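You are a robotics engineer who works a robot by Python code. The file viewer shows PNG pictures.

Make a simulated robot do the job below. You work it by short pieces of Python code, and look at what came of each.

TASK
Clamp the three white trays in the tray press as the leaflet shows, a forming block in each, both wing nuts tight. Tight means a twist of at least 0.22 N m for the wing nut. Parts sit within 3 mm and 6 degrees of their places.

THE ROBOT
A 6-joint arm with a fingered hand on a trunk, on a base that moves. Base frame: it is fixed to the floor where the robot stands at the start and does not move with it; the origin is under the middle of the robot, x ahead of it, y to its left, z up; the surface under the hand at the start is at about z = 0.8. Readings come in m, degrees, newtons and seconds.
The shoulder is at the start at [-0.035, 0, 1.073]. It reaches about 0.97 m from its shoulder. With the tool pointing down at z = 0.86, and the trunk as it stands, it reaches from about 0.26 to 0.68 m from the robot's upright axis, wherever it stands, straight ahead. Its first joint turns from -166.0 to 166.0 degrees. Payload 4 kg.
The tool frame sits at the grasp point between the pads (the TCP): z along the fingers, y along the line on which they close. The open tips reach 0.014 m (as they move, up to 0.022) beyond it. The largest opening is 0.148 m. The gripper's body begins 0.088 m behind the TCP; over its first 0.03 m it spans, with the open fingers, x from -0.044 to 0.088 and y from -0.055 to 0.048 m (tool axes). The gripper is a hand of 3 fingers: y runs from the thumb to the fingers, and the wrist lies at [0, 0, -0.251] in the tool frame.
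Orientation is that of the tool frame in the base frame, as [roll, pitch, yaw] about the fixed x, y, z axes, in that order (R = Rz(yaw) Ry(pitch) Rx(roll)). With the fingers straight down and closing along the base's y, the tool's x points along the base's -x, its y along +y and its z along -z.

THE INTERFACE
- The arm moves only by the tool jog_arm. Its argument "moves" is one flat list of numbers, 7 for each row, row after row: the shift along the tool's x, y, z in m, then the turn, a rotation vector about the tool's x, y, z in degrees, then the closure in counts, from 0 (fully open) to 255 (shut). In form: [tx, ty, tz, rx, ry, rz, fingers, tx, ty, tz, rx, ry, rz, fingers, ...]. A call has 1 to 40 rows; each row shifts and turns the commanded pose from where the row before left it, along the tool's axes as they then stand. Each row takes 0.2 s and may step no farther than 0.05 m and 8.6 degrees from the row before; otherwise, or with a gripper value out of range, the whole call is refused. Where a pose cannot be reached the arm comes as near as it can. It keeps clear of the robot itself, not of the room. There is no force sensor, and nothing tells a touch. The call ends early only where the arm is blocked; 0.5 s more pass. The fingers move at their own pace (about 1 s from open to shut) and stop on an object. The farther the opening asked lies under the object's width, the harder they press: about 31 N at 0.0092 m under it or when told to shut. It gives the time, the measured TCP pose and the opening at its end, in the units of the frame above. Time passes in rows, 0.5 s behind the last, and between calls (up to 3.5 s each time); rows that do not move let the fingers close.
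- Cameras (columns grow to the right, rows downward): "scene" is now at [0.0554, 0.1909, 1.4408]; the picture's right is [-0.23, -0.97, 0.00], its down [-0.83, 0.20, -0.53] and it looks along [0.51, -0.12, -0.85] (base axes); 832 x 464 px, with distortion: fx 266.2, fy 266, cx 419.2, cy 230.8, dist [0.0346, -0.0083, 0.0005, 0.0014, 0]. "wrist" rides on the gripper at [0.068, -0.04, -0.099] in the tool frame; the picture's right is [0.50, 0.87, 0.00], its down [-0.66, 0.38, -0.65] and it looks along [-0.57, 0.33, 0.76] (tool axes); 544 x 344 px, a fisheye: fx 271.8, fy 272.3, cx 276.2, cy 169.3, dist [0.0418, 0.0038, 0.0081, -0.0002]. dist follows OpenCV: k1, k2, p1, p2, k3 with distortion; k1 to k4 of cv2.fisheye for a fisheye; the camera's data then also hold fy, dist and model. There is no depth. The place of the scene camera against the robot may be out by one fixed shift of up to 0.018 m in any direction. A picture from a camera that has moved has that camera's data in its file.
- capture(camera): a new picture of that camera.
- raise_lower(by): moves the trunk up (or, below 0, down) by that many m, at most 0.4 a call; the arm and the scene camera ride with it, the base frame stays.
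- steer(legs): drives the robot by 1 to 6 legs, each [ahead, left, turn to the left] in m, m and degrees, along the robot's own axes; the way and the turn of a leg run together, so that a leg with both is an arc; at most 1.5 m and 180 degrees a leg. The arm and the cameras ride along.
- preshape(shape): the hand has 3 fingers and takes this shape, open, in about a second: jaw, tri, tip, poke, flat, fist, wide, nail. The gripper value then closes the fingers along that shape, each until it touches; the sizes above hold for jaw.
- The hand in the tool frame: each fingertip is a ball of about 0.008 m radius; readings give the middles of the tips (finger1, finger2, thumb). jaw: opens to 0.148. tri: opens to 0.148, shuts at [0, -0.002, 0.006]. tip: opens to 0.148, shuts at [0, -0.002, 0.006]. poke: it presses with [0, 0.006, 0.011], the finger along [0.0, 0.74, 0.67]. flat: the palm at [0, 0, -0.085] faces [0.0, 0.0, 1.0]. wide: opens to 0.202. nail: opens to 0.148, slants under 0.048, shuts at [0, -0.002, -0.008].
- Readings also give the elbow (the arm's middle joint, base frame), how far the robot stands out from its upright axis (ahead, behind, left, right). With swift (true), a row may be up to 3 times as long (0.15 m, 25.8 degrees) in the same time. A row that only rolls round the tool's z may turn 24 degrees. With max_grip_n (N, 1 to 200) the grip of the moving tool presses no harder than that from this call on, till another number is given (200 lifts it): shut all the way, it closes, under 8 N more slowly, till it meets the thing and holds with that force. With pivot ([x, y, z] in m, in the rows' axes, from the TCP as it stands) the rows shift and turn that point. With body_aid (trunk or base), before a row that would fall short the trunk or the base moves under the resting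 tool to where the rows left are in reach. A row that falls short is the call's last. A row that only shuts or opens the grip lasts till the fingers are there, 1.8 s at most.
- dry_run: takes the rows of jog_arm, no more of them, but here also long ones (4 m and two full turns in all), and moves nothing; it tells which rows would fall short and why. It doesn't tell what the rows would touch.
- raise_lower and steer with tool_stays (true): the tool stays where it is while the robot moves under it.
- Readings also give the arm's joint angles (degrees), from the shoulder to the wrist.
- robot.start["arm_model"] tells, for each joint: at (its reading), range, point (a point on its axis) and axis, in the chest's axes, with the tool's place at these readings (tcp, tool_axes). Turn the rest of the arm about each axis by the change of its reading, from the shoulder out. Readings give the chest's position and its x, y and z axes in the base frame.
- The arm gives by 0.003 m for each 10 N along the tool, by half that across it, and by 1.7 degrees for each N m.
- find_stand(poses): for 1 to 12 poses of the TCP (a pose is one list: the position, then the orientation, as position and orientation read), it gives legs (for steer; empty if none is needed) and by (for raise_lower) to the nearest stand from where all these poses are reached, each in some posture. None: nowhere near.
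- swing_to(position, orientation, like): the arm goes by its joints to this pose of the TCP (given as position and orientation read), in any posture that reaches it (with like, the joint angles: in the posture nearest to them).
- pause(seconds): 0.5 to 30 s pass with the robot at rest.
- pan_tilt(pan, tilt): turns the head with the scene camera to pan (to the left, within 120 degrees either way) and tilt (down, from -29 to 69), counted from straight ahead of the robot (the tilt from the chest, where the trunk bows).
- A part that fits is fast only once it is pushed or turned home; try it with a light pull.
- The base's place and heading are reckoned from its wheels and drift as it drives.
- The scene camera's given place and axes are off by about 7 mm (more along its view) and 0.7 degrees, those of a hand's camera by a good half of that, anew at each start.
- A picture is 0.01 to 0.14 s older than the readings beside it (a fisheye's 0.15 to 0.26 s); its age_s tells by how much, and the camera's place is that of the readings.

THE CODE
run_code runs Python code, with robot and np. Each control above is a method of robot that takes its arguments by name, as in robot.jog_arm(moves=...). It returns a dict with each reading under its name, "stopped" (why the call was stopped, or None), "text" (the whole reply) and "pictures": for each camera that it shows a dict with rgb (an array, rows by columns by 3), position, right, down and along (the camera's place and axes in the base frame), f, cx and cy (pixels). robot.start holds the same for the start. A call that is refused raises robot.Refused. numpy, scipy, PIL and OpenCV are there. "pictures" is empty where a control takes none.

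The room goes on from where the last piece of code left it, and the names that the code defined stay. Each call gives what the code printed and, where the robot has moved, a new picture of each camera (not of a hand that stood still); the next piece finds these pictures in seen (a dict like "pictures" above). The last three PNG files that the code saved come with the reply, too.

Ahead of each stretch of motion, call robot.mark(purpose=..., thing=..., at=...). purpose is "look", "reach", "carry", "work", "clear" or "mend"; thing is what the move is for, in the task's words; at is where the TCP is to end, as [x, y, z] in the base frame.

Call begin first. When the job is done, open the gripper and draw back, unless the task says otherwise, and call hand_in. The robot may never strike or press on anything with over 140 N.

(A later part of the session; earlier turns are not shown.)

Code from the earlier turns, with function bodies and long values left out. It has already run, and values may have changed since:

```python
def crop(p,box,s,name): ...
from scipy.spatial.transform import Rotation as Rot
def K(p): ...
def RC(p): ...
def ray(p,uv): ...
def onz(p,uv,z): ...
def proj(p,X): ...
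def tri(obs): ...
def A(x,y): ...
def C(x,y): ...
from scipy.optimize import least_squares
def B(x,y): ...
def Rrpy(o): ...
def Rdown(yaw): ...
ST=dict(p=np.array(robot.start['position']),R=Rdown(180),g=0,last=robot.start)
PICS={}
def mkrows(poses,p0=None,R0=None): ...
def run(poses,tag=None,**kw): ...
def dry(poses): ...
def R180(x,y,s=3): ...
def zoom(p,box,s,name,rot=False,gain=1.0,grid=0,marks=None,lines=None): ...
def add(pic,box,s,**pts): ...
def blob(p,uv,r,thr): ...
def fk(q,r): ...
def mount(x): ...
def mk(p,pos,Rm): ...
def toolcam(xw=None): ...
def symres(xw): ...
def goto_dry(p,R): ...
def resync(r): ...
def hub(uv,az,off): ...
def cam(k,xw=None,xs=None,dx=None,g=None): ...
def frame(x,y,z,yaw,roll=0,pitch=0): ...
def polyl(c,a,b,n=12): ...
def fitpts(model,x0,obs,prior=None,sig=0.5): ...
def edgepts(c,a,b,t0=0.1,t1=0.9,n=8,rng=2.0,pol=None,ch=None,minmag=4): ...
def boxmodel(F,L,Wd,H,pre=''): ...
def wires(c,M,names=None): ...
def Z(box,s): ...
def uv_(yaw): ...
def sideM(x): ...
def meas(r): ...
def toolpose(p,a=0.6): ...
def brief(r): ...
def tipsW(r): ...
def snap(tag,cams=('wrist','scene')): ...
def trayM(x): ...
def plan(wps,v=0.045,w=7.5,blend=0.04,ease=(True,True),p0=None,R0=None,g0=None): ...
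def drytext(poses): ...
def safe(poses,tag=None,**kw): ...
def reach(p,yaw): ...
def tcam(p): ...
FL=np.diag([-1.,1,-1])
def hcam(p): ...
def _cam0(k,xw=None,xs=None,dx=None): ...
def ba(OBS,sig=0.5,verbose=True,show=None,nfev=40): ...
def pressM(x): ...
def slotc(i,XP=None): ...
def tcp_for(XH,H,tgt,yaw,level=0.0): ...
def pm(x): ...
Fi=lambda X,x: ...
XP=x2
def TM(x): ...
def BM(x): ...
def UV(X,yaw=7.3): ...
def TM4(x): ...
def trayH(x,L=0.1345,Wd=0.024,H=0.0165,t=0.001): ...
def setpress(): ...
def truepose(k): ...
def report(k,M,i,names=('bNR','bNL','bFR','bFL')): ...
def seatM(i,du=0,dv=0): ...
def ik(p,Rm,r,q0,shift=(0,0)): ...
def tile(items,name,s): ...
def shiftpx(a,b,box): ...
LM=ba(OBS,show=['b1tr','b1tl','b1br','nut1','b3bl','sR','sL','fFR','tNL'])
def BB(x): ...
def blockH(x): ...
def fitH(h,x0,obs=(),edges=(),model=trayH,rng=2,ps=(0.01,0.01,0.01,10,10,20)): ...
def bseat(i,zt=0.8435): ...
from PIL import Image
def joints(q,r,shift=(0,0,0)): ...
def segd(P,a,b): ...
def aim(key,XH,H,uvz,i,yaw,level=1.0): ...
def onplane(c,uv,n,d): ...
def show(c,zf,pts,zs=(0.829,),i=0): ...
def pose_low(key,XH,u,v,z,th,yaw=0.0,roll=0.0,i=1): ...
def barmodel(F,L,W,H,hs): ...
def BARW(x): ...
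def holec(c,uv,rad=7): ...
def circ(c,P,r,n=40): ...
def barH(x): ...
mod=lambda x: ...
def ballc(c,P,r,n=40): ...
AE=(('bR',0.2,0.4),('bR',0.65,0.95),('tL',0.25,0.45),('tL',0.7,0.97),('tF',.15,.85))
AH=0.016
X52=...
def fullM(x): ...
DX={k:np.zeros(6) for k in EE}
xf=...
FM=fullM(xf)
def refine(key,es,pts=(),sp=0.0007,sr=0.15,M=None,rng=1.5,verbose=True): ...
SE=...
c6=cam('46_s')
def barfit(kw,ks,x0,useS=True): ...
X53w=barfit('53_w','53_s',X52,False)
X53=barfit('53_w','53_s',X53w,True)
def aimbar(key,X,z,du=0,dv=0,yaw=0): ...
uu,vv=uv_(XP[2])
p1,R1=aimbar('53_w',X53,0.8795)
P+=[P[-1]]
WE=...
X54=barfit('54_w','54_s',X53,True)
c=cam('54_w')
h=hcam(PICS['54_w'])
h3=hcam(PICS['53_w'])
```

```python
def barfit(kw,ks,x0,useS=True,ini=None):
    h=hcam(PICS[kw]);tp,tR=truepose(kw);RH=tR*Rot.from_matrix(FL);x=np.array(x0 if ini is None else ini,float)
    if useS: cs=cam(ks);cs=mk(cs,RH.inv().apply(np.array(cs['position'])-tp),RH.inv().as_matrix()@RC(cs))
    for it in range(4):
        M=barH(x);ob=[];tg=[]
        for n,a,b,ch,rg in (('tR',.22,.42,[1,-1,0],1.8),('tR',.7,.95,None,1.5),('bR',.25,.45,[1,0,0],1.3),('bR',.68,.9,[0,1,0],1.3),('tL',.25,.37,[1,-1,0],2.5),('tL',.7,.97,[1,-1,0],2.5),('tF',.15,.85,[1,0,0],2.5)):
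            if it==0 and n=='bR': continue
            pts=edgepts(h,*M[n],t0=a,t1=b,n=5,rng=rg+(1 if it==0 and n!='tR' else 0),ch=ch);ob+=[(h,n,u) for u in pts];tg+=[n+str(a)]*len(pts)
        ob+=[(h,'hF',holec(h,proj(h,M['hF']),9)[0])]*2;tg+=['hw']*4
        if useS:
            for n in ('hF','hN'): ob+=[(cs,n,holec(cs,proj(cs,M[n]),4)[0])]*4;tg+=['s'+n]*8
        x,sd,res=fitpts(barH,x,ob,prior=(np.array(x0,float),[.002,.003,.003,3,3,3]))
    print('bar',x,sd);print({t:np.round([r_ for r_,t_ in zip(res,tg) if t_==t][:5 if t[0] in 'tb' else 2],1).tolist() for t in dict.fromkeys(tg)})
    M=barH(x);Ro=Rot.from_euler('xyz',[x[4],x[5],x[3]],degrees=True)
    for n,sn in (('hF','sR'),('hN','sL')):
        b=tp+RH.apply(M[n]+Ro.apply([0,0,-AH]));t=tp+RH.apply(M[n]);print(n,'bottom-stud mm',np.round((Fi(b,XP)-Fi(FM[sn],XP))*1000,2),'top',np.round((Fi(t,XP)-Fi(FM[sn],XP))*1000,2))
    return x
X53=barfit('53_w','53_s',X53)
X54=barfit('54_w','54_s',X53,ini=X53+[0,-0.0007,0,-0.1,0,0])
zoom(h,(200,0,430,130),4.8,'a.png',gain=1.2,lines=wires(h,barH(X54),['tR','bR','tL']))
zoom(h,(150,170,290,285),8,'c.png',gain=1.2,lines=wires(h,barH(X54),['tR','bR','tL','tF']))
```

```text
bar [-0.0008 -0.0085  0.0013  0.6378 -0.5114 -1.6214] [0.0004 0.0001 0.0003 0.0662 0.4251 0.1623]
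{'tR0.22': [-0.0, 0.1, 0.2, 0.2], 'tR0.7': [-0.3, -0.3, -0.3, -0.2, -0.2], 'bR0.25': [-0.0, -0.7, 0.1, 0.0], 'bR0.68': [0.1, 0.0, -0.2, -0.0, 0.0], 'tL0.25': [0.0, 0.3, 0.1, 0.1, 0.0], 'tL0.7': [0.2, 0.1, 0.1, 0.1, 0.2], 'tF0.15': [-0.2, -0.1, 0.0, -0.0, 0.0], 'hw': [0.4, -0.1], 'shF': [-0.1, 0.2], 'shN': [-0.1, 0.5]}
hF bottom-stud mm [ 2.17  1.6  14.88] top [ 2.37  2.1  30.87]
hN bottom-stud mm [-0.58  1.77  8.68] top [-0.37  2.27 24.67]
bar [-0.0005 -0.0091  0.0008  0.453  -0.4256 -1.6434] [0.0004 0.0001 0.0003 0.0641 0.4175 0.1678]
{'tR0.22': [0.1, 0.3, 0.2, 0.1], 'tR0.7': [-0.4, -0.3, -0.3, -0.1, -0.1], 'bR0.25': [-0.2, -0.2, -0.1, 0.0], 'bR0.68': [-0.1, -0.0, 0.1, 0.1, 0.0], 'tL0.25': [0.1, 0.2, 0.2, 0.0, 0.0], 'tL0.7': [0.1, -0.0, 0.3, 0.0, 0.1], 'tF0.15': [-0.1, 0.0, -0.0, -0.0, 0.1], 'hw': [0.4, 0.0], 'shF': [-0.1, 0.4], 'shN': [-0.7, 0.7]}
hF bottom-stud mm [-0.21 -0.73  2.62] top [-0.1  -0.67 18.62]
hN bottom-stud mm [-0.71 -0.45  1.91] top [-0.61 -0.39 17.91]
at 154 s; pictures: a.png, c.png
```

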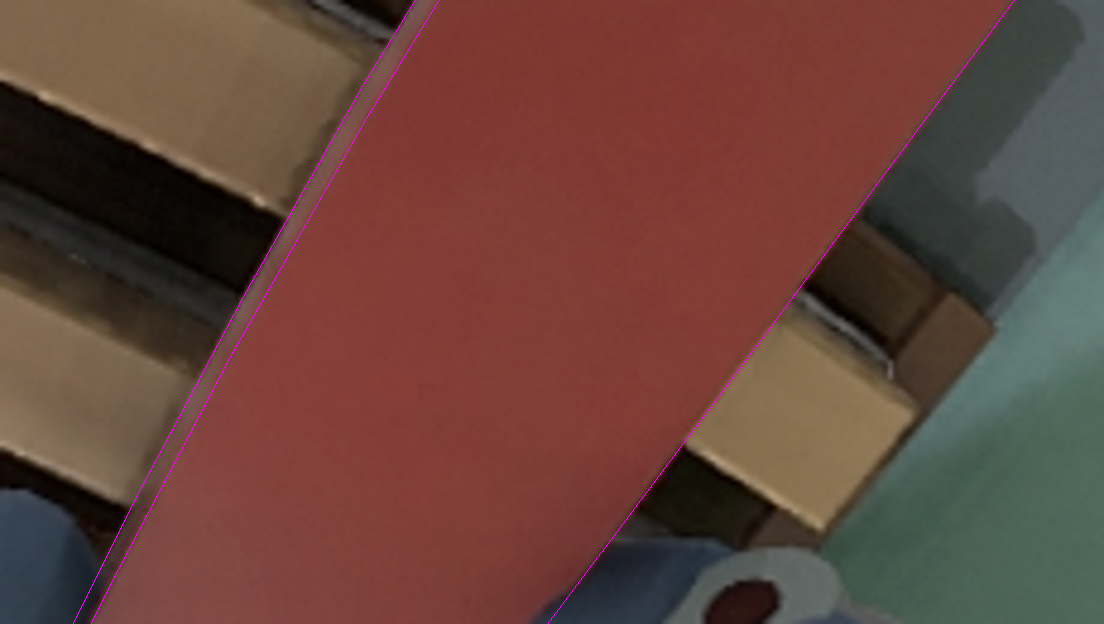

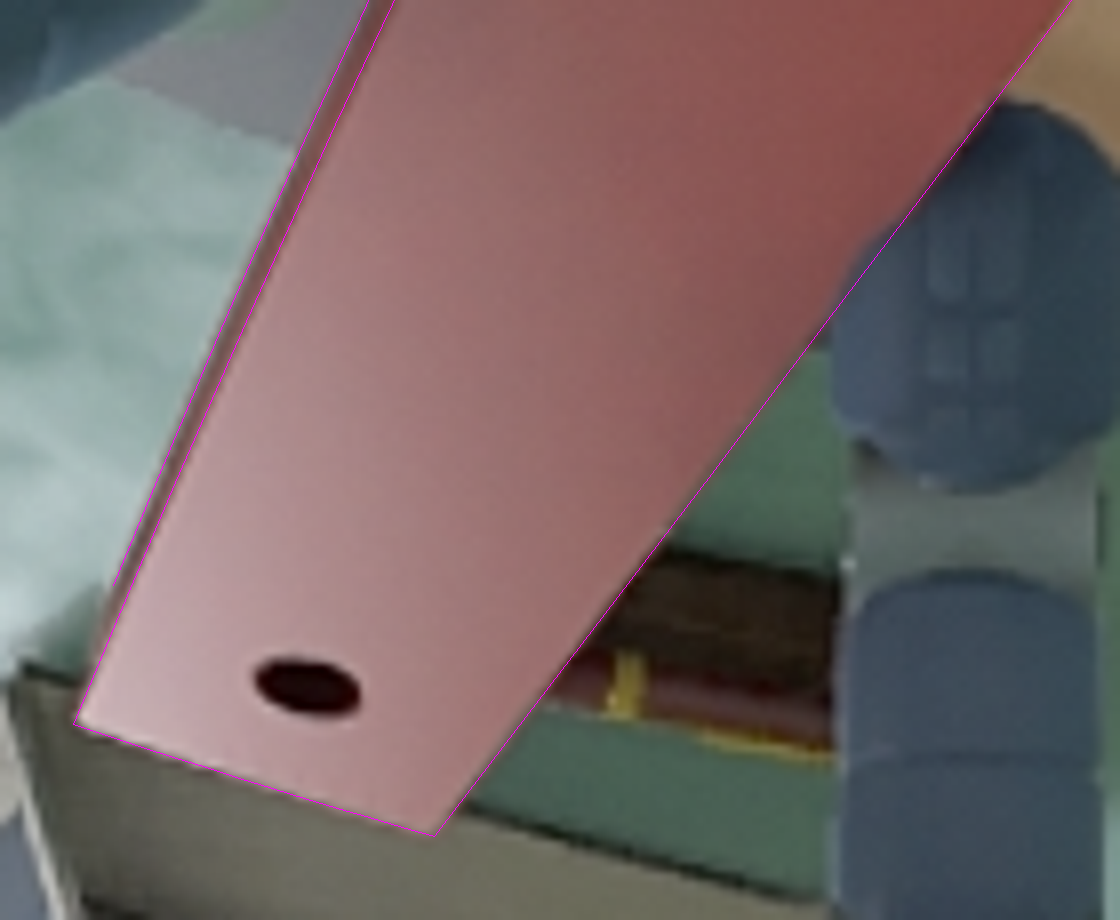

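```python
p0=ST['p'].copy();R0=Rot.from_euler('z',-0.1,degrees=True)*ST['R']
pa=p0+0.00045*uu+0.00035*vv+[0,0,-0.0006]
P=[(pa,R0,178)]+plan([(pa+[0,0,-0.0085],R0,None)],v=0.0025,ease=(False,True),p0=pa,R0=R0);P+=[P[-1]];print(len(P))
r=safe(P,'bar on');snap('55')
refine('55_w',WE,rng=2);refine('55_s',SE,sp=0.003,sr=0.25)
X55=barfit('55_w','55_s',X54)
h=hcam(PICS['55_w'])
zoom(h,(100,0,470,290),3,'a.png',gain=1.3,lines=wires(h,barH(X54),['tR','tL','tF']))
zoom(cam('55_s'),(425,220,565,335),7,'b.png',gain=1.3)
```

```text
6
t 155.6 stop None pos [0.2671 0.4443 0.8846] ori [179.9  -1.5  96. ] open 0.0463 q [-28.8, 11.0, 0.0, 129.7, -7.6, 29.8, 53.8]
   err mm [ 0.3 -0.1  0.3] deg [-0.2  0.  -0.1] tips [[0.0217, 0.0133, 0.004], [-0.0226, 0.0143, 0.0038], [-0.0001, -0.0331, 0.0057]] chest [0.0138, 0.132, 1.0775]
55_w dx [0.43 0.66 0.37] [-0.01  0.03 -0.02] rms 0.44800000000000006 {'pN': 0.4, 'pF': 0.7, 'oL': 0.1, 'oF': -0.9, 'BMtN': -0.2, 'BMtR': -0.1, 'BRtN': 0.0, 'BRtF': 0.0, 'BRtR': 0.3, 'BLtR': -0.0, 'BLtF': 0.1}
55_s dx [-0.84  1.68  0.19] [ 0.04 -0.03  0.03] rms 0.332 {'pN': -0.4, 'pR': -0.3, 'pL': 0.0, 'BRtN': 0.5, 'BMtN': 0.3, 'BLtN': 0.3, 'BRtL': -0.1, 'BMtL': -0.2, 'BLtL': -0.3, 'BRtR': 0.2, 'BMtR': 0.3, 'BLtR': 0.3}
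bar [-0.0009 -0.0088 -0.0004  0.642  -0.8861 -3.0194] [0.0004 0.0001 0.0003 0.0641 0.4034 0.1686]
{'tR0.22': [-0.0, 0.1, 0.3, 0.1], 'tR0.7': [-0.3, -0.2, -0.2, -0.1, -0.2], 'bR0.25': [-0.1, -0.1, -0.1, -0.1, -0.1], 'bR0.68': [-0.0, 0.0, -0.1, 0.1, 0.1], 'tL0.25': [0.1, 0.1, 0.1, 0.0, 0.2], 'tL0.7': [0.2, 0.2, 0.1, -0.2, 0.2], 'tF0.15': [-0.1, -0.2, 0.0, -0.0, -0.0], 'hw': [0.4, -0.1], 'shF': [-0.1, 0.3], 'shN': [-0.3, 0.8]}
hF bottom-stud mm [ 0.49  0.   -5.23] top [ 0.71  0.43 10.76]
hN bottom-stud mm [  1.07   0.21 -10.55] top [1.29 0.64 5.44]
at 156 s; pictures: scene, wrist, a.png, b.png
```

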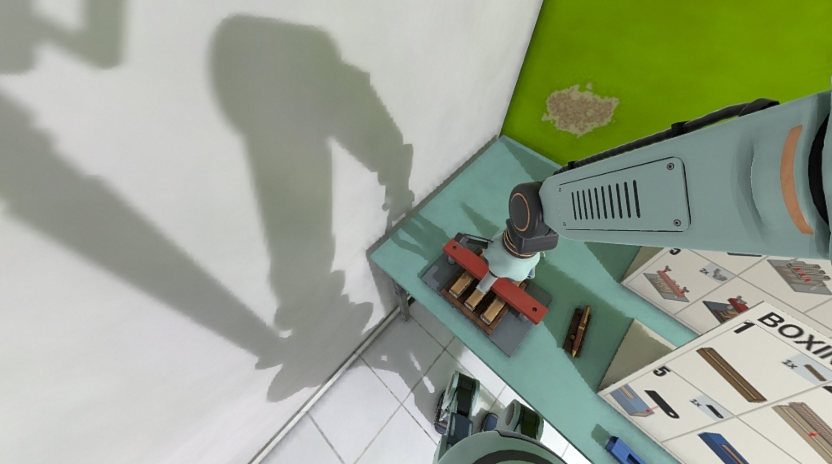

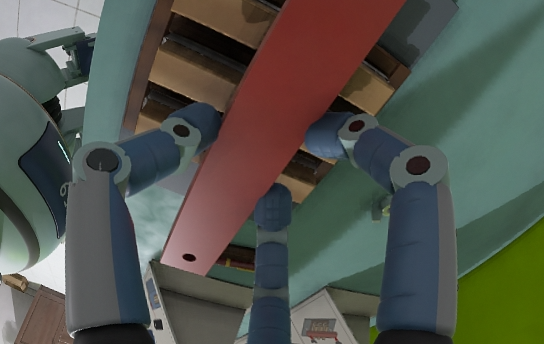

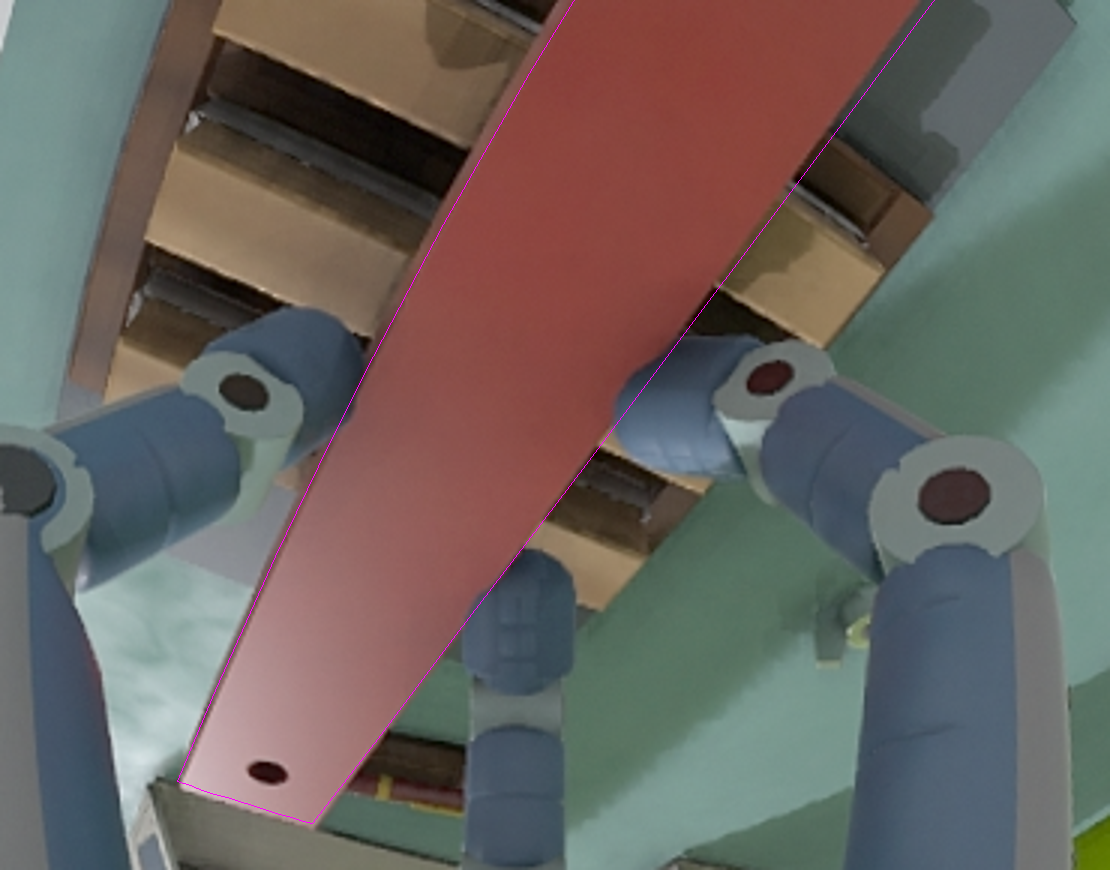

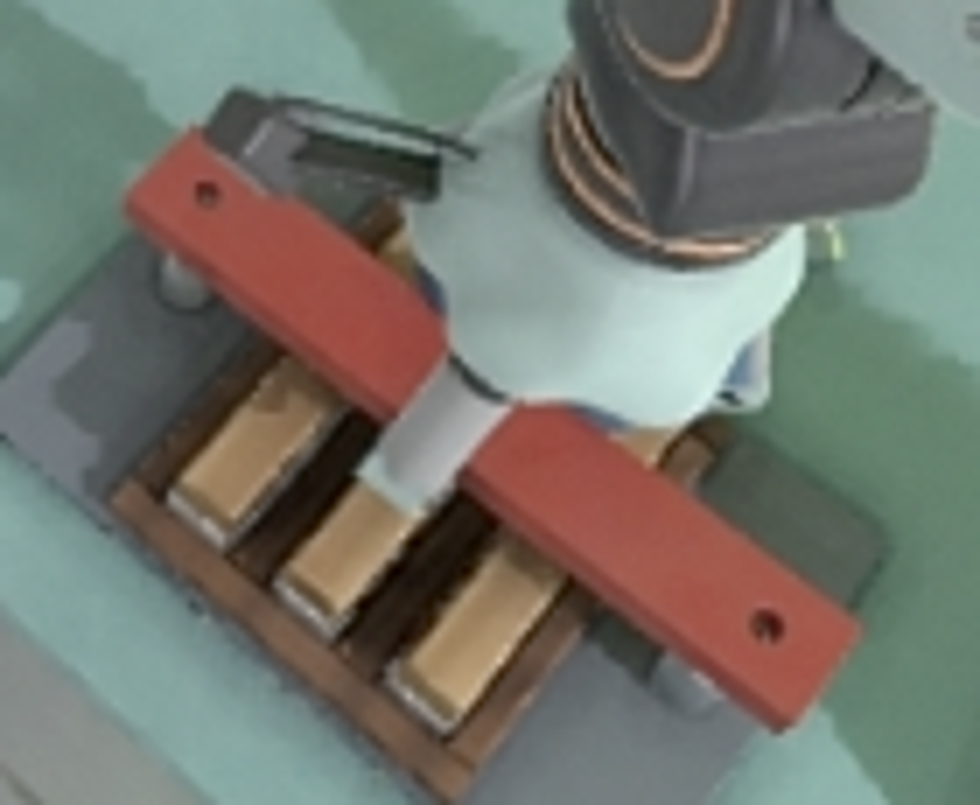

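```python
p1,R1=aimbar('55_w',X55,0.8448,du=0.0001)
print(p1-ST['p'],R1.as_euler('xyz',degrees=True))
pm=p1+[0,0,0.015]
P=plan([(pm,R1,None,0.0045),(p1,R1,None,0.0055)],ease=(False,True),blend=0.001);P+=[P[-1]];print(len(P))
r=safe(P,'bar down');snap('56')
h=hcam(PICS['56_w'])
refine('56_w',WE,rng=2);refine('56_s',SE,sp=0.003,sr=0.25)
X56=barfit('56_w','56_s',X55,False)
zoom(h,(100,0,470,290),3,'a.png',gain=1.3,lines=wires(h,barH(X56),['tR','tL','tF']))
zoom(cam('56_s'),(425,220,565,335),7,'b.png',gain=1.3)
```

```text
[-0.0008 -0.0006 -0.0235] [179.088   -3.2209  96.2615]
7
t 157.2 stop None pos [0.2658 0.4435 0.8609] ori [179.   -3.4  96.2] open 0.0472 q [-28.1, 13.4, 0.0, 132.1, -7.7, 23.0, 53.2]
   err mm [-0.2 -0.2  0.1] deg [ 0.1 -0.1 -0.1] tips [[0.0208, 0.0143, 0.0038], [-0.0217, 0.0142, 0.0038], [-0.0001, -0.0331, 0.0057]] chest [0.0139, 0.132, 1.0776]
56_w dx [0.96 0.73 0.86] [-0.12  0.25  0.01] rms 0.504 {'pN': 0.2, 'pF': 0.3, 'oL': 0.2, 'oF': 0.4, 'BMtN': -0.2, 'BMtR': -0.1, 'BRtN': 0.3, 'BRtF': -0.0, 'BRtR': -0.3, 'BLtR': 0.0, 'BLtF': -0.1}
56_s dx [-0.82  1.74 -0.81] [ 0.06 -0.02 -0.03] rms 0.34 {'pN': -0.5, 'pR': -0.3, 'pL': 0.1, 'BRtN': 0.2, 'BMtN': 0.1, 'BLtN': 0.1, 'BRtL': -0.1, 'BMtL': -0.0, 'BLtL': -0.3, 'BRtR': 0.1, 'BMtR': 0.5, 'BLtR': -0.1}
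bar [-0.0021 -0.0091 -0.0005  0.6289 -0.7536 -3.5028] [0.0012 0.0001 0.0003 0.087  0.4664 0.303 ]
{'tR0.22': [0.3, 0.3, 0.1, 0.1], 'tR0.7': [-0.2, -0.2, -0.1, 0.0, -0.3], 'bR0.25': [-0.3, -0.3, 0.0, -0.2], 'bR0.68': [0.2, 0.0, 0.1, 0.3, 0.0], 'tL0.25': [-0.2, -0.0, -0.1, -0.1, -0.0], 'tL0.7': [0.3, 0.2, 0.2, 0.3, 0.1], 'tF0.15': [0.5, 0.7, 0.9, -1.1, 1.1], 'hw': [-1.5, 0.4]}
hF bottom-stud mm [  0.05   0.98 -30.64] top [  0.05   1.05 -14.64]
hN bottom-stud mm [  0.04   1.26 -31.56] top [  0.04   1.33 -15.56]
at 157 s; pictures: scene, wrist, a.png, b.png
```

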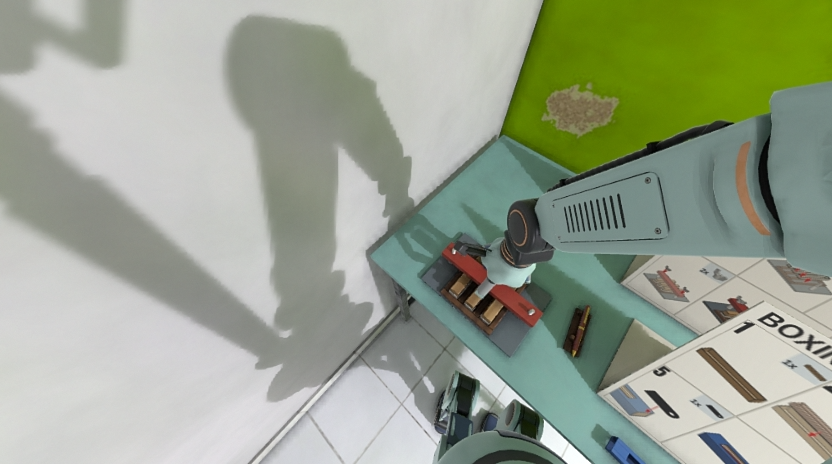

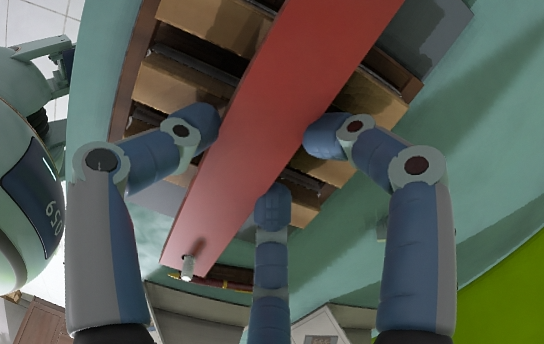

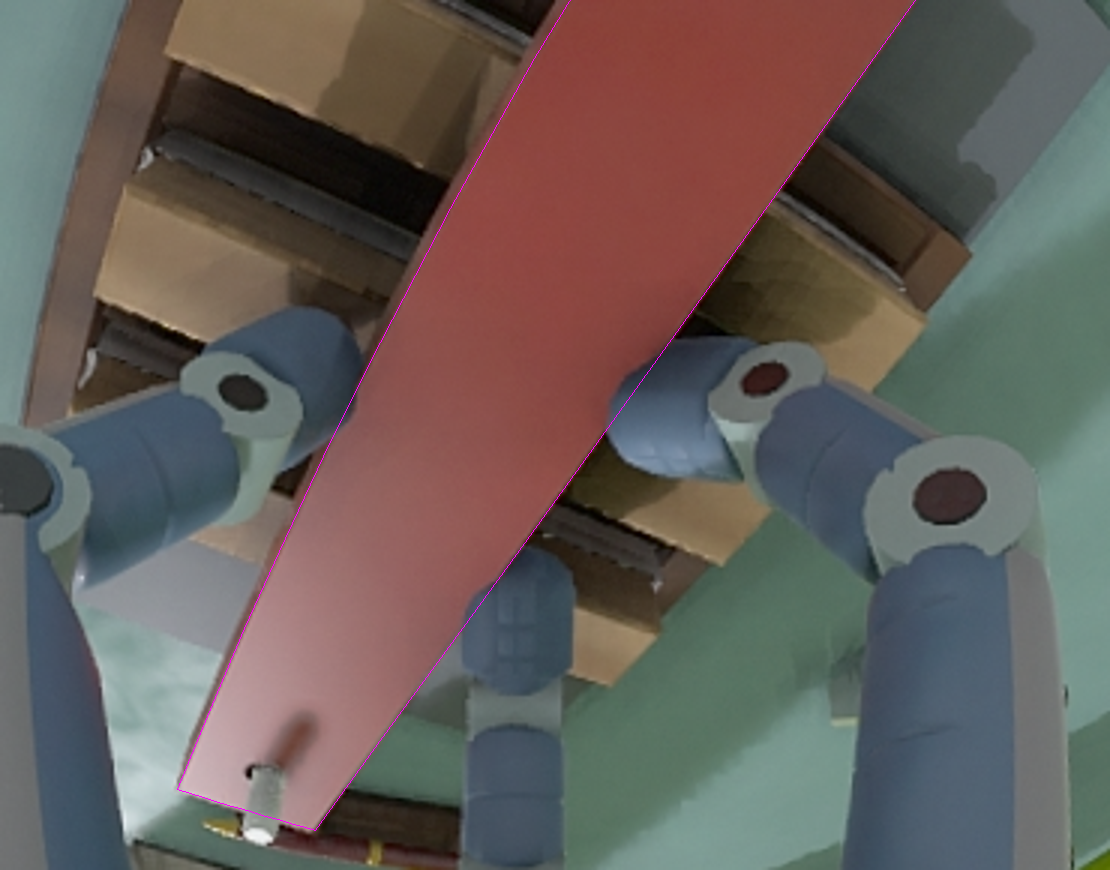

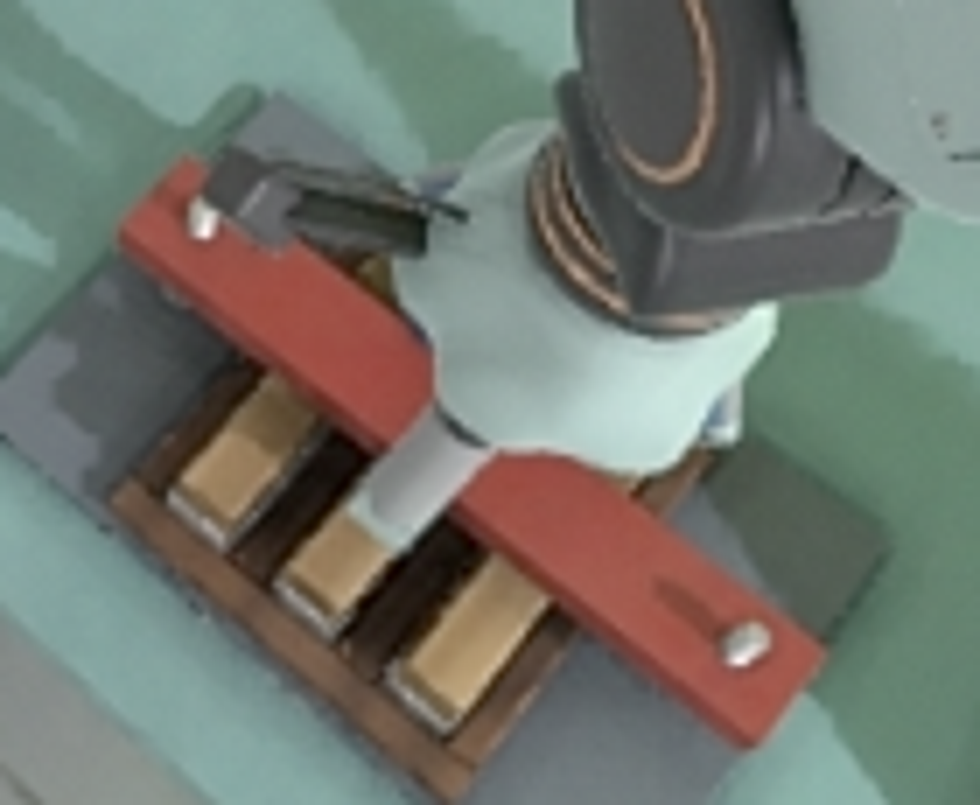

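```python
def montage(items,name,size=360,cols=3,gain=1.3):
    from PIL import ImageDraw
    rows=(len(items)+cols-1)//cols;im=Image.new('RGB',(cols*size,rows*size));boxes=[]
    for j,it in enumerate(items):
        k,P,half=it[:3];cc=cam(k);u=proj(cc,P);box=(int(u[0])-half,int(u[1])-half,int(u[0])+half,int(u[1])+half)
        zoom(cc,box,size/(2*half),'tmp_m.png',gain=gain,lines=it[3](cc) if len(it)>3 else None);t=Image.open('tmp_m.png');ImageDraw.Draw(t).text((3,3),k,fill=(255,255,0));im.paste(t,((j%cols)*size,(j//cols)*size));boxes.append(box)
    import os;os.remove('tmp_m.png');im.save(name);return boxes
for nm in ('nut1','nut2'):
    out=[]
    for k in PICS:
        if not k.endswith('w'): continue
        cc=cam(k);u=proj(cc,LM[nm]);d=np.linalg.norm(cc['position']-LM[nm]);front=(LM[nm]-cc['position'])@RC(cc)[:,2]>0
        if front and 0<u[0]<544 and -5<u[1]<344 and d<0.3: out.append((k,np.round(u).astype(int).tolist(),round(d,3)))
    print(nm,out)
n1=LM['nut1']
print(montage([(k,n1,30) for k in ('27b_w','28_w','47_w','51_w','52_w','48_w','46_w','39_w','26_w')],'a.png'))
n2=LM['nut2']
print(montage([(k,n2,24) for k in ('16_w','17_w','11_w','5_w','6_w','7_w','8_w','9_w','10_w')],'b.png'))
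```

```text
nut1 [('13_w', [89, 227], np.float64(0.289)), ('14_w', [85, 236], np.float64(0.286)), ('27_w', [386, 8], np.float64(0.163)), ('27b_w', [386, 10], np.float64(0.163)), ('28_w', [409, 24], np.float64(0.133)), ('30_w', [176, 257], np.float64(0.295)), ('31_w', [173, 264], np.float64(0.293)), ('38_w', [425, 0], np.float64(0.259)), ('39_w', [425, 0], np.float64(0.259)), ('46_w', [96, 136], np.float64(0.222)), ('47_w', [61, 175], np.float64(0.193)), ('48_w', [73, 160], np.float64(0.202)), ('49_w', [52, 172], np.float64(0.195)), ('50_w', [50, 174], np.float64(0.194)), ('51_w', [51, 174], np.float64(0.194)), ('52_w', [65, 155], np.float64(0.205)), ('54_w', [388, 204], np.float64(0.294)), ('55_w', [390, 209], np.float64(0.288)), ('56_w', [396, 228], np.float64(0.276))]
nut2 [('16_w', [173, 248], np.float64(0.276)), ('17_w', [165, 277], np.float64(0.262)), ('23_w', [280, 298], np.float64(0.279))]
[(356, -21, 416, 39), (379, -7, 439, 53), (31, 144, 91, 204), (20, 143, 80, 203), (35, 125, 95, 185), (43, 130, 103, 190), (65, 106, 125, 166), (395, -30, 455, 30), (148, 194, 208, 254)]
[(149, 223, 197, 271), (141, 253, 189, 301), (183, 38, 231, 86), (168, 233, 216, 281), (146, 299, 194, 347), (235, 274, 283, 322), (254, 294, 302, 342), (247, 304, 295, 352), (263, 141, 311, 189)]
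at 157 s; pictures: a.png, b.png
```

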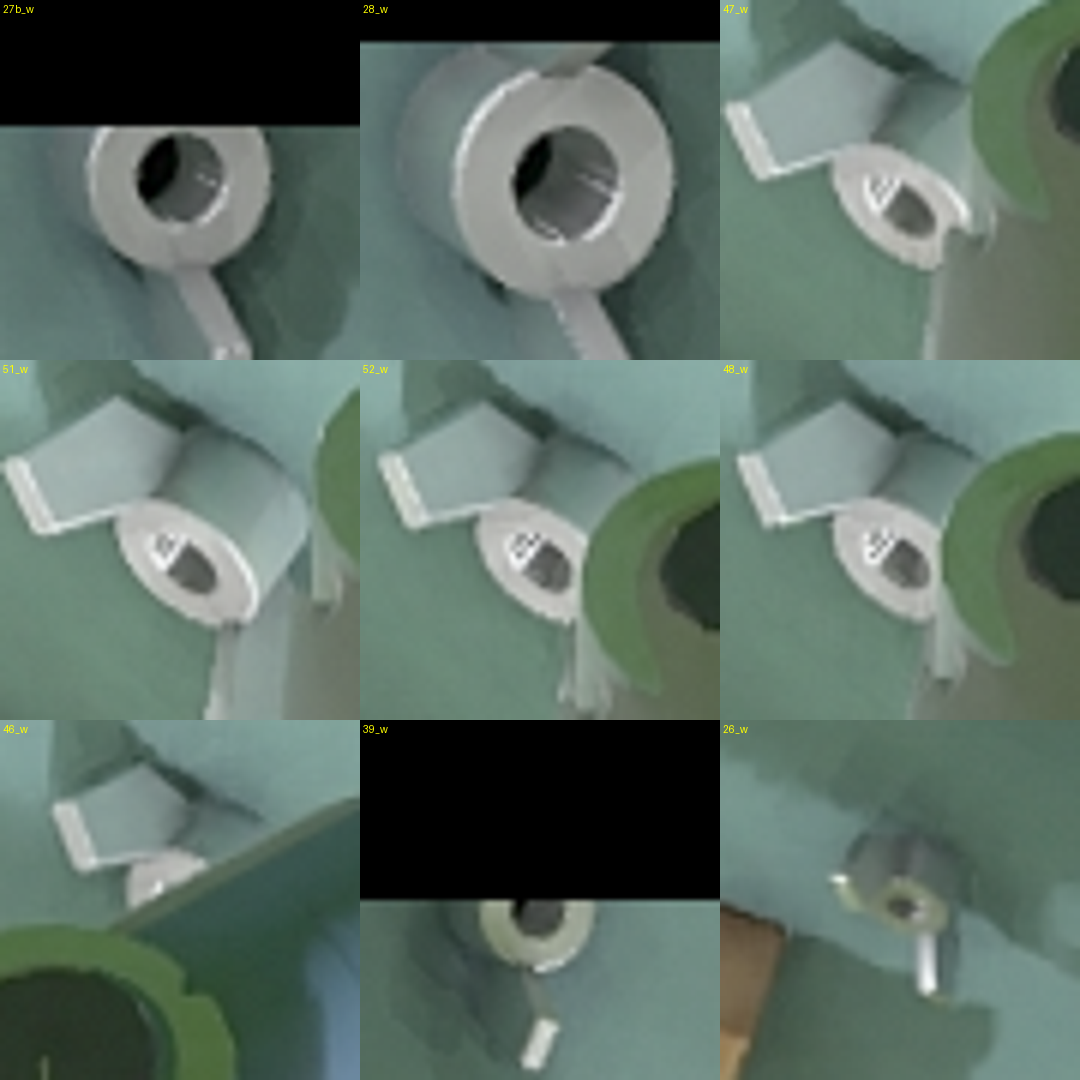

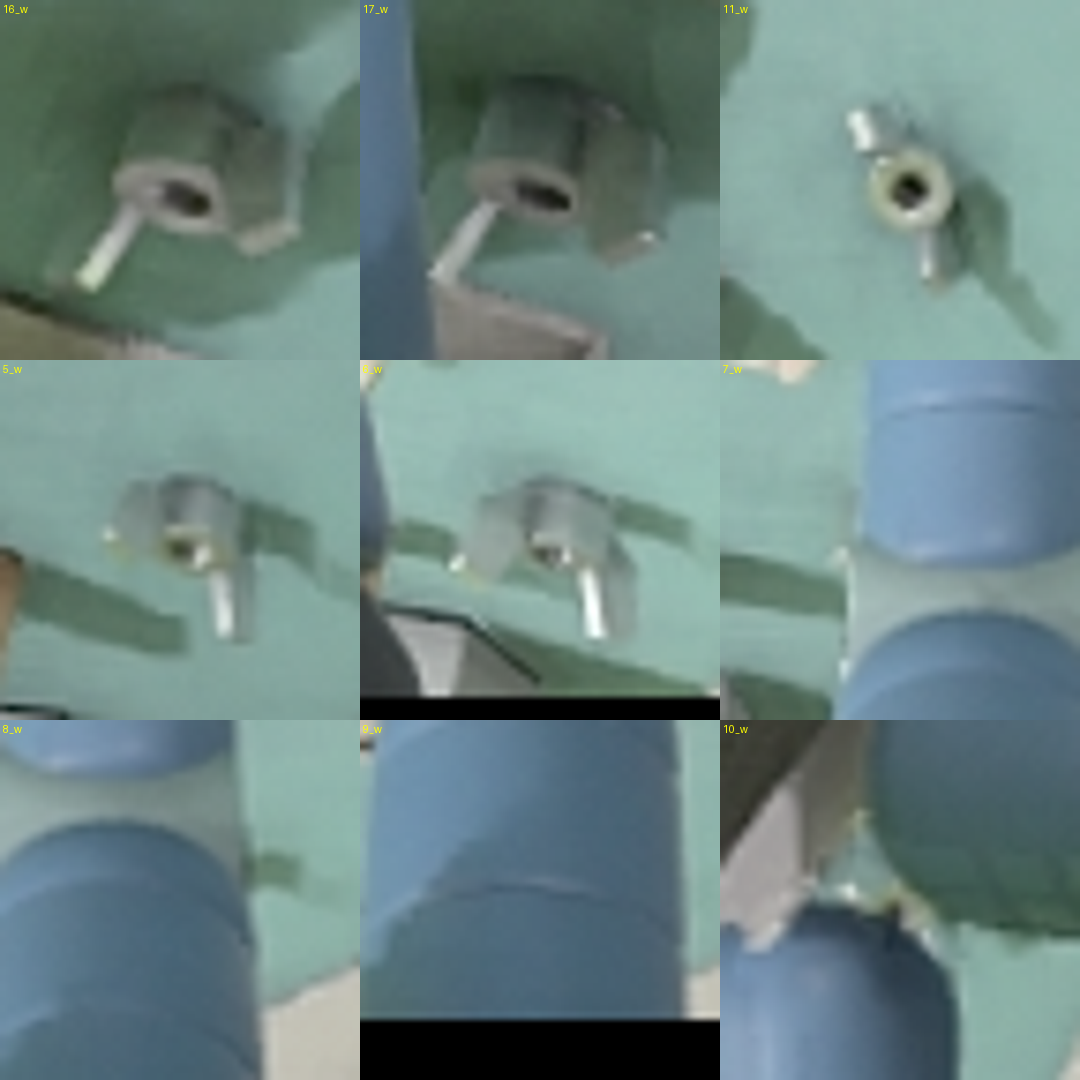

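```python
zoom(cam('51_w'),(15,140,85,220),12,'a.png',gain=1.2,grid=10)
zoom(cam('28_w'),(370,0,450,85),12,'b.png',gain=1.2,grid=10)
zoom(cam('27b_w'),(355,0,425,60),14,'c.png',gain=1.2,grid=10)
```

```text
at 157 s; pictures: a.png, b.png, c.png
```

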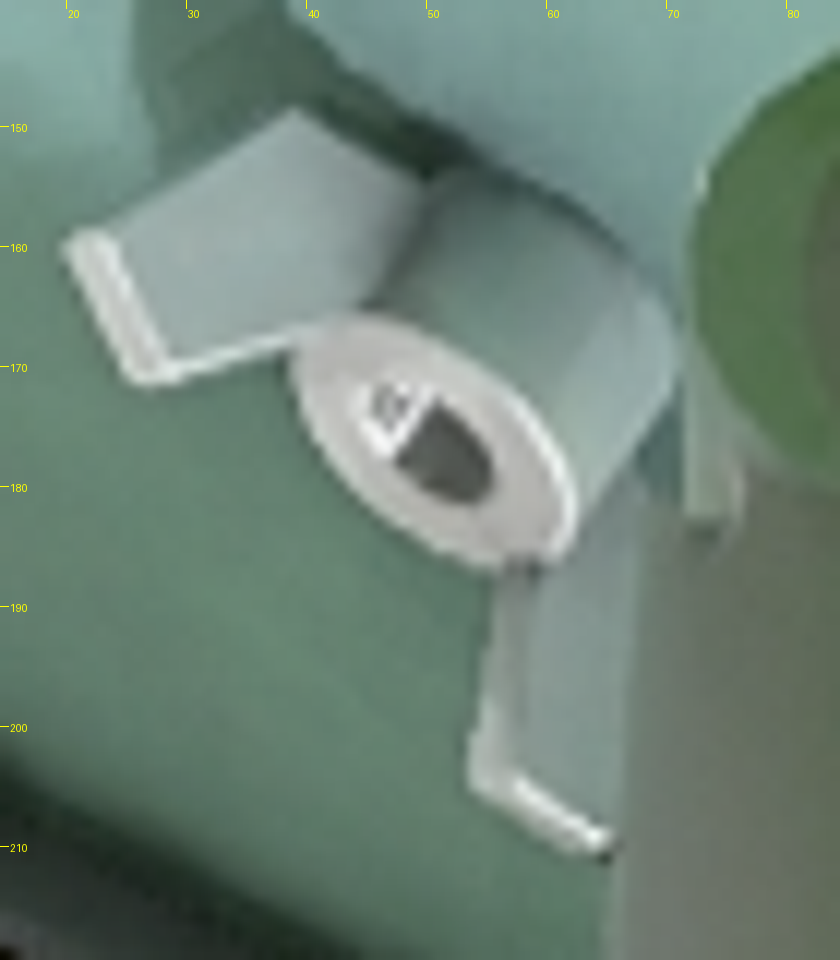

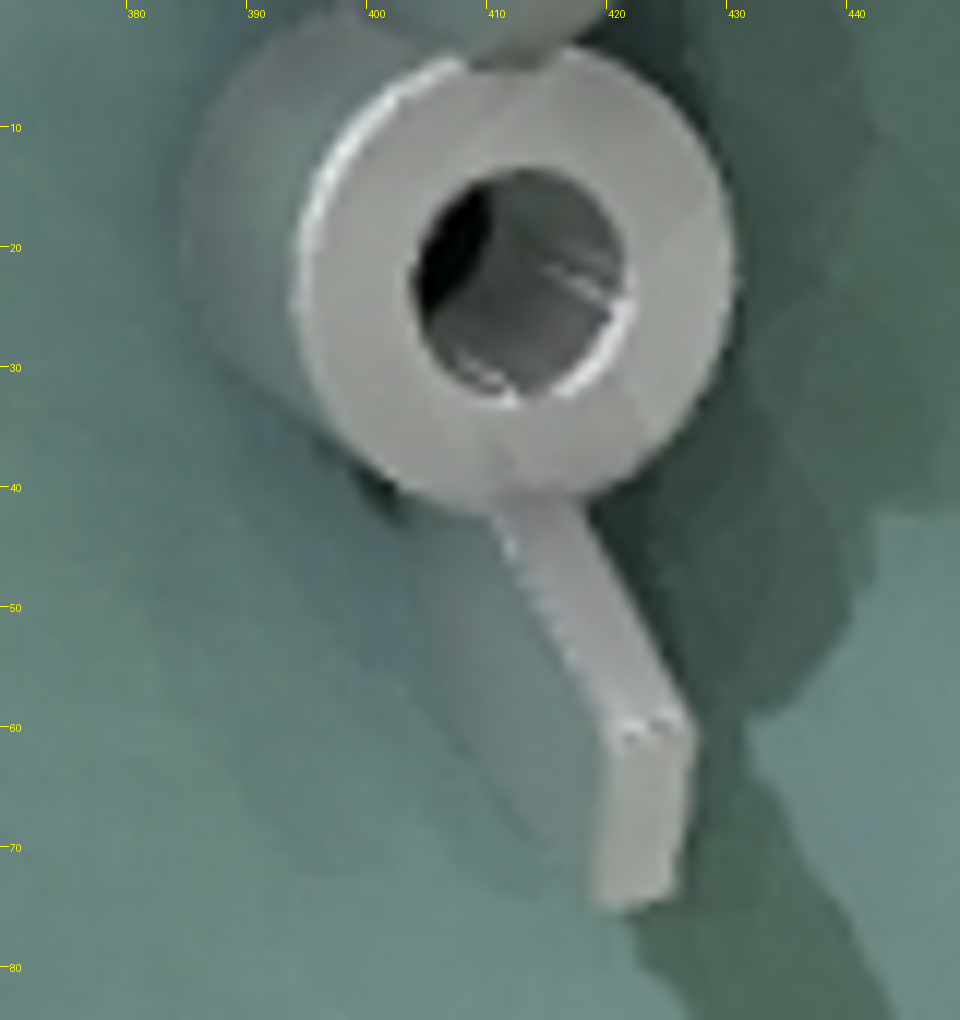

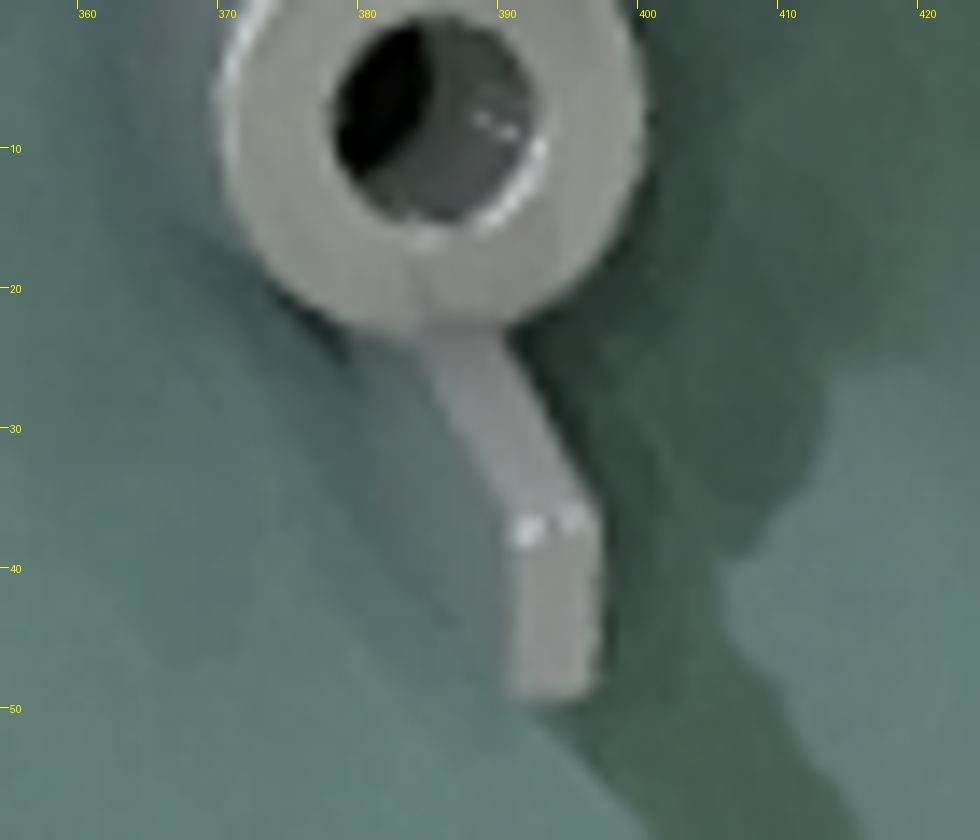

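```python
def nutmodel(F,d):
    rh,hh,t,r1,z1,r2,z2,r3,z3,zb=d;M={'top':F([0,0,hh]),'bot':F([0,0,0])}
    for w,s in (('A',1),('B',-1)):
        for f,q in (('r',-1),('l',1)):
            P={'rb':(rh-0.0002,zb),'lo':(r1,z1),'to':(r2,z2),'ti':(r3,z3),'rt':(rh-0.0002,hh)}
            for n,(r_,z_) in P.items(): M[w+f+n]=F([s*r_,q*t/2,z_])
            ks=list(P)
            for a,b in zip(ks[:-1],ks[1:]): M[w+f+a+b]=(M[w+f+a],M[w+f+b])
        for n in ('to','ti'): M[w+n+'x']=(M[w+'r'+n],M[w+'l'+n])
    for a in range(0,360,15):
        e=np.array([np.cos(np.radians(a)),np.sin(np.radians(a)),0]);tt=np.array([-e[1],e[0],0])
        for nm,z_ in (('ct',hh),('cb',0)): M[f'{nm}{a}']=(F(rh*e-0.0012*tt+[0,0,z_]),F(rh*e+0.0012*tt+[0,0,z_]))
    return M
def NW(x): return nutmodel(frame(x[0],x[1],x[2],x[3]),x[4:14])
z1_=Z((15,140,85,220),12);z2_=Z((370,0,450,85),12);z3_=Z((355,0,425,60),14)
c51,c28,c27=cam('51_w'),cam('28_w'),cam('27b_w')
o=[(c51,n,z1_(*p)) for n,p in dict(Arto=(100,230),Alto=(62,248),Arti=(172,370),Alti=(130,384),Arlo=(297,105),Arrb=(428,182),Arrt=(368,308),Brti=(512,762),Blti=(470,780),Brto=(614,835),Blto=(580,853),top=(430,441)).items()]
o+=[(c28,n,z2_(*p)) for n,p in dict(top=(518,284),Arti=(605,735),Alti=(695,722),Arto=(590,912),Alto=(675,897),Arrt=(490,510),Alrt=(585,495)).items()]
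o+=[(c27,n,z3_(*p)) for n,p in dict(top=(435,121),Arti=(510,528),Alti=(600,513),Arto=(510,702),Alto=(595,695)).items()]
x0=np.array([n1[0],n1[1],0.802,25,0.0088,0.012,0.003,0.016,0.003,0.022,0.021,0.015,0.021,0.001])
pr=(x0,[.003,.003,.001,20]+[.004]*10)
x,sd,res=fitpts(NW,x0,o,prior=pr)
for it in range(2):
    M=NW(x);ob=list(o)
    for cc,angs in ((c28,[a for a in range(0,360,15) if 25<a%180<155]),(c51,[a for a in range(0,360,15) if 25<a%180<155])):
        for a in angs: ob+=[(cc,f'ct{a}',u) for u in edgepts(cc,*M[f'ct{a}'],t0=.5,t1=.5,n=1,rng=1.5)]
    for a in (255,270,285,300,315): ob+=[(c51,f'cb{a}',u) for u in edgepts(c51,*M[f'cb{a}'],t0=.5,t1=.5,n=1,rng=1.5)]
    x,sd,res=fitpts(NW,x,ob,prior=pr)
print(x,sd,np.round(res[:48],1));XN1=x.copy();ND=x[4:14].copy()
montage([(k,n1+[0,0,0.002],42,lambda cc:wires(cc,NW(x))) for k in ('27b_w','28_w','51_w','52_w','46_w','26_w')],'a.png')
e=np.array([proj(c28,NW(x)['top']+d_)-proj(c28,NW(x)['top']) for d_ in ([.001,0,0],[0,.001,0])]);print('px/mm',np.linalg.svd(e)[1],'hole dia',(632-412)/12/np.sqrt(abs(np.linalg.det(e))))
```

```text
[ 0.4349  0.4193  0.8027 53.1331  0.0093  0.0115  0.0037  0.0179  0.0062
  0.0216  0.0202  0.014   0.0219  0.0021] [0.0001 0.0001 0.0003 0.6464 0.0001 0.0003 0.0004 0.0004 0.0005 0.0002
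 0.0003 0.0002 0.0003 0.0008] [-0.9 -0.2 -0.8 -0.5 -0.5 -0.  -0.2 -0.2  0.  -0.   1.   0.5 -2.2 -0.2
 -0.2  0.5 -0.  -0.4 -0.   0.6 -0.6 -0.4 -0.3  0.1 -1.4 -1.5 -0.8 -1.5
 -0.6 -1.7 -0.8 -1.7 -0.5 -1.8 -1.5 -0.4 -2.  -0.3  2.3  0.1  3.1  0.5
  3.1  0.6  3.   0.5  3.1 -0. ]
px/mm [2.2275 2.021 ] hole dia 8.64073652605593
at 157 s; pictures: a.png
```

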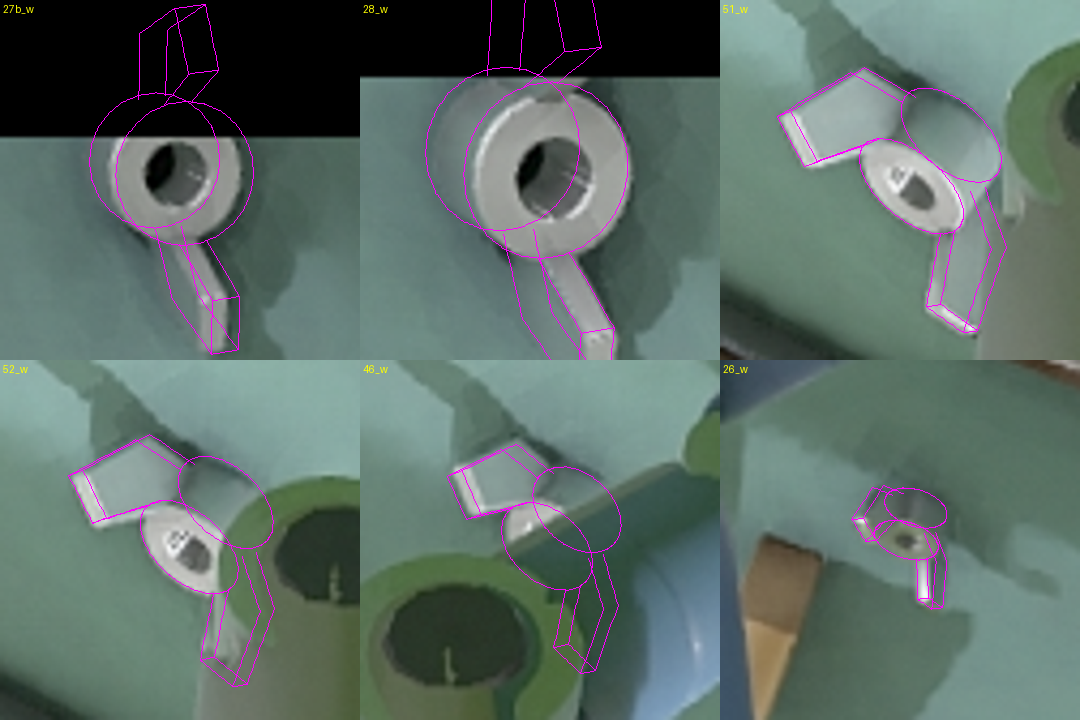

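```python
p0=ST['p'].copy();R0=ST['R']
robot.mark(purpose='clear',thing='red bar',at=[round(float(x),4) for x in p0+[0,0,0.03]])
P1=[(p0,R0,140)]+plan([(p0+[0,0,0.03],None,None,0.015)],g0=140,ease=(True,False))
r=safe(P1,'bar clear')
psi=XN1[3]+180;Rg=Rdown(psi);pg=np.array([XN1[0],XN1[1],0.8150])
robot.mark(purpose='reach',thing='wing nut',at=[round(float(x),4) for x in pg])
P=plan([(p0+[0.03,-0.005,0.05],Rdown(120),None),((0.41,0.423,0.895),Rdown(205),None),(pg+[0,0,0.042],Rg,None,0.02)],w=8.3,ease=(False,True));P+=[P[-1]];print(len(P))
r=safe(P,'to nut1')
if r:
    snap('57');c=cam('57_w')
    zoom(c,(0,0,544,344),2,'a.png',gain=1.2,lines=wires(c,NW(XN1)))
    zoom(cam('57_s'),(405,205,585,355),6,'b.png',gain=1.3)
    print(montage([('57_w',NW(XN1)['top'],55,lambda cc:wires(cc,NW(XN1)))],'c.png',size=990,cols=1))
```

```text
t 159.2 stop None pos [0.2661 0.4426 0.8904] ori [179.   -3.4  96.1] open 0.0661 q [-28.4, 9.1, 0.0, 131.4, -6.5, 27.9, 52.3]
   err mm [ 0.1 -1.1 -0.4] deg [ 0.2 -0.1 -0.1] tips [[0.0348, 0.021, 0.0064], [-0.0359, 0.0216, 0.0047], [-0.0004, -0.041, 0.0061]] chest [0.0136, 0.1317, 1.0775]
19
t 163.1 stop None pos [0.4353 0.4185 0.8572] ori [-179.7   -0.1 -126.9] open 0.0661 q [-10.4, 24.7, 0.0, 108.7, -3.3, 37.2, -105.5]
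   err mm [ 0.4 -0.8  0.2] deg [-0.2 -0.1 -0. ] tips [[0.0348, 0.021, 0.0064], [-0.0359, 0.0216, 0.0047], [-0.0004, -0.041, 0.0061]] chest [0.0139, 0.132, 1.0775]
[(215, 60, 325, 170)]
at 163 s; pictures: scene, wrist, a.png, b.png, c.png
```

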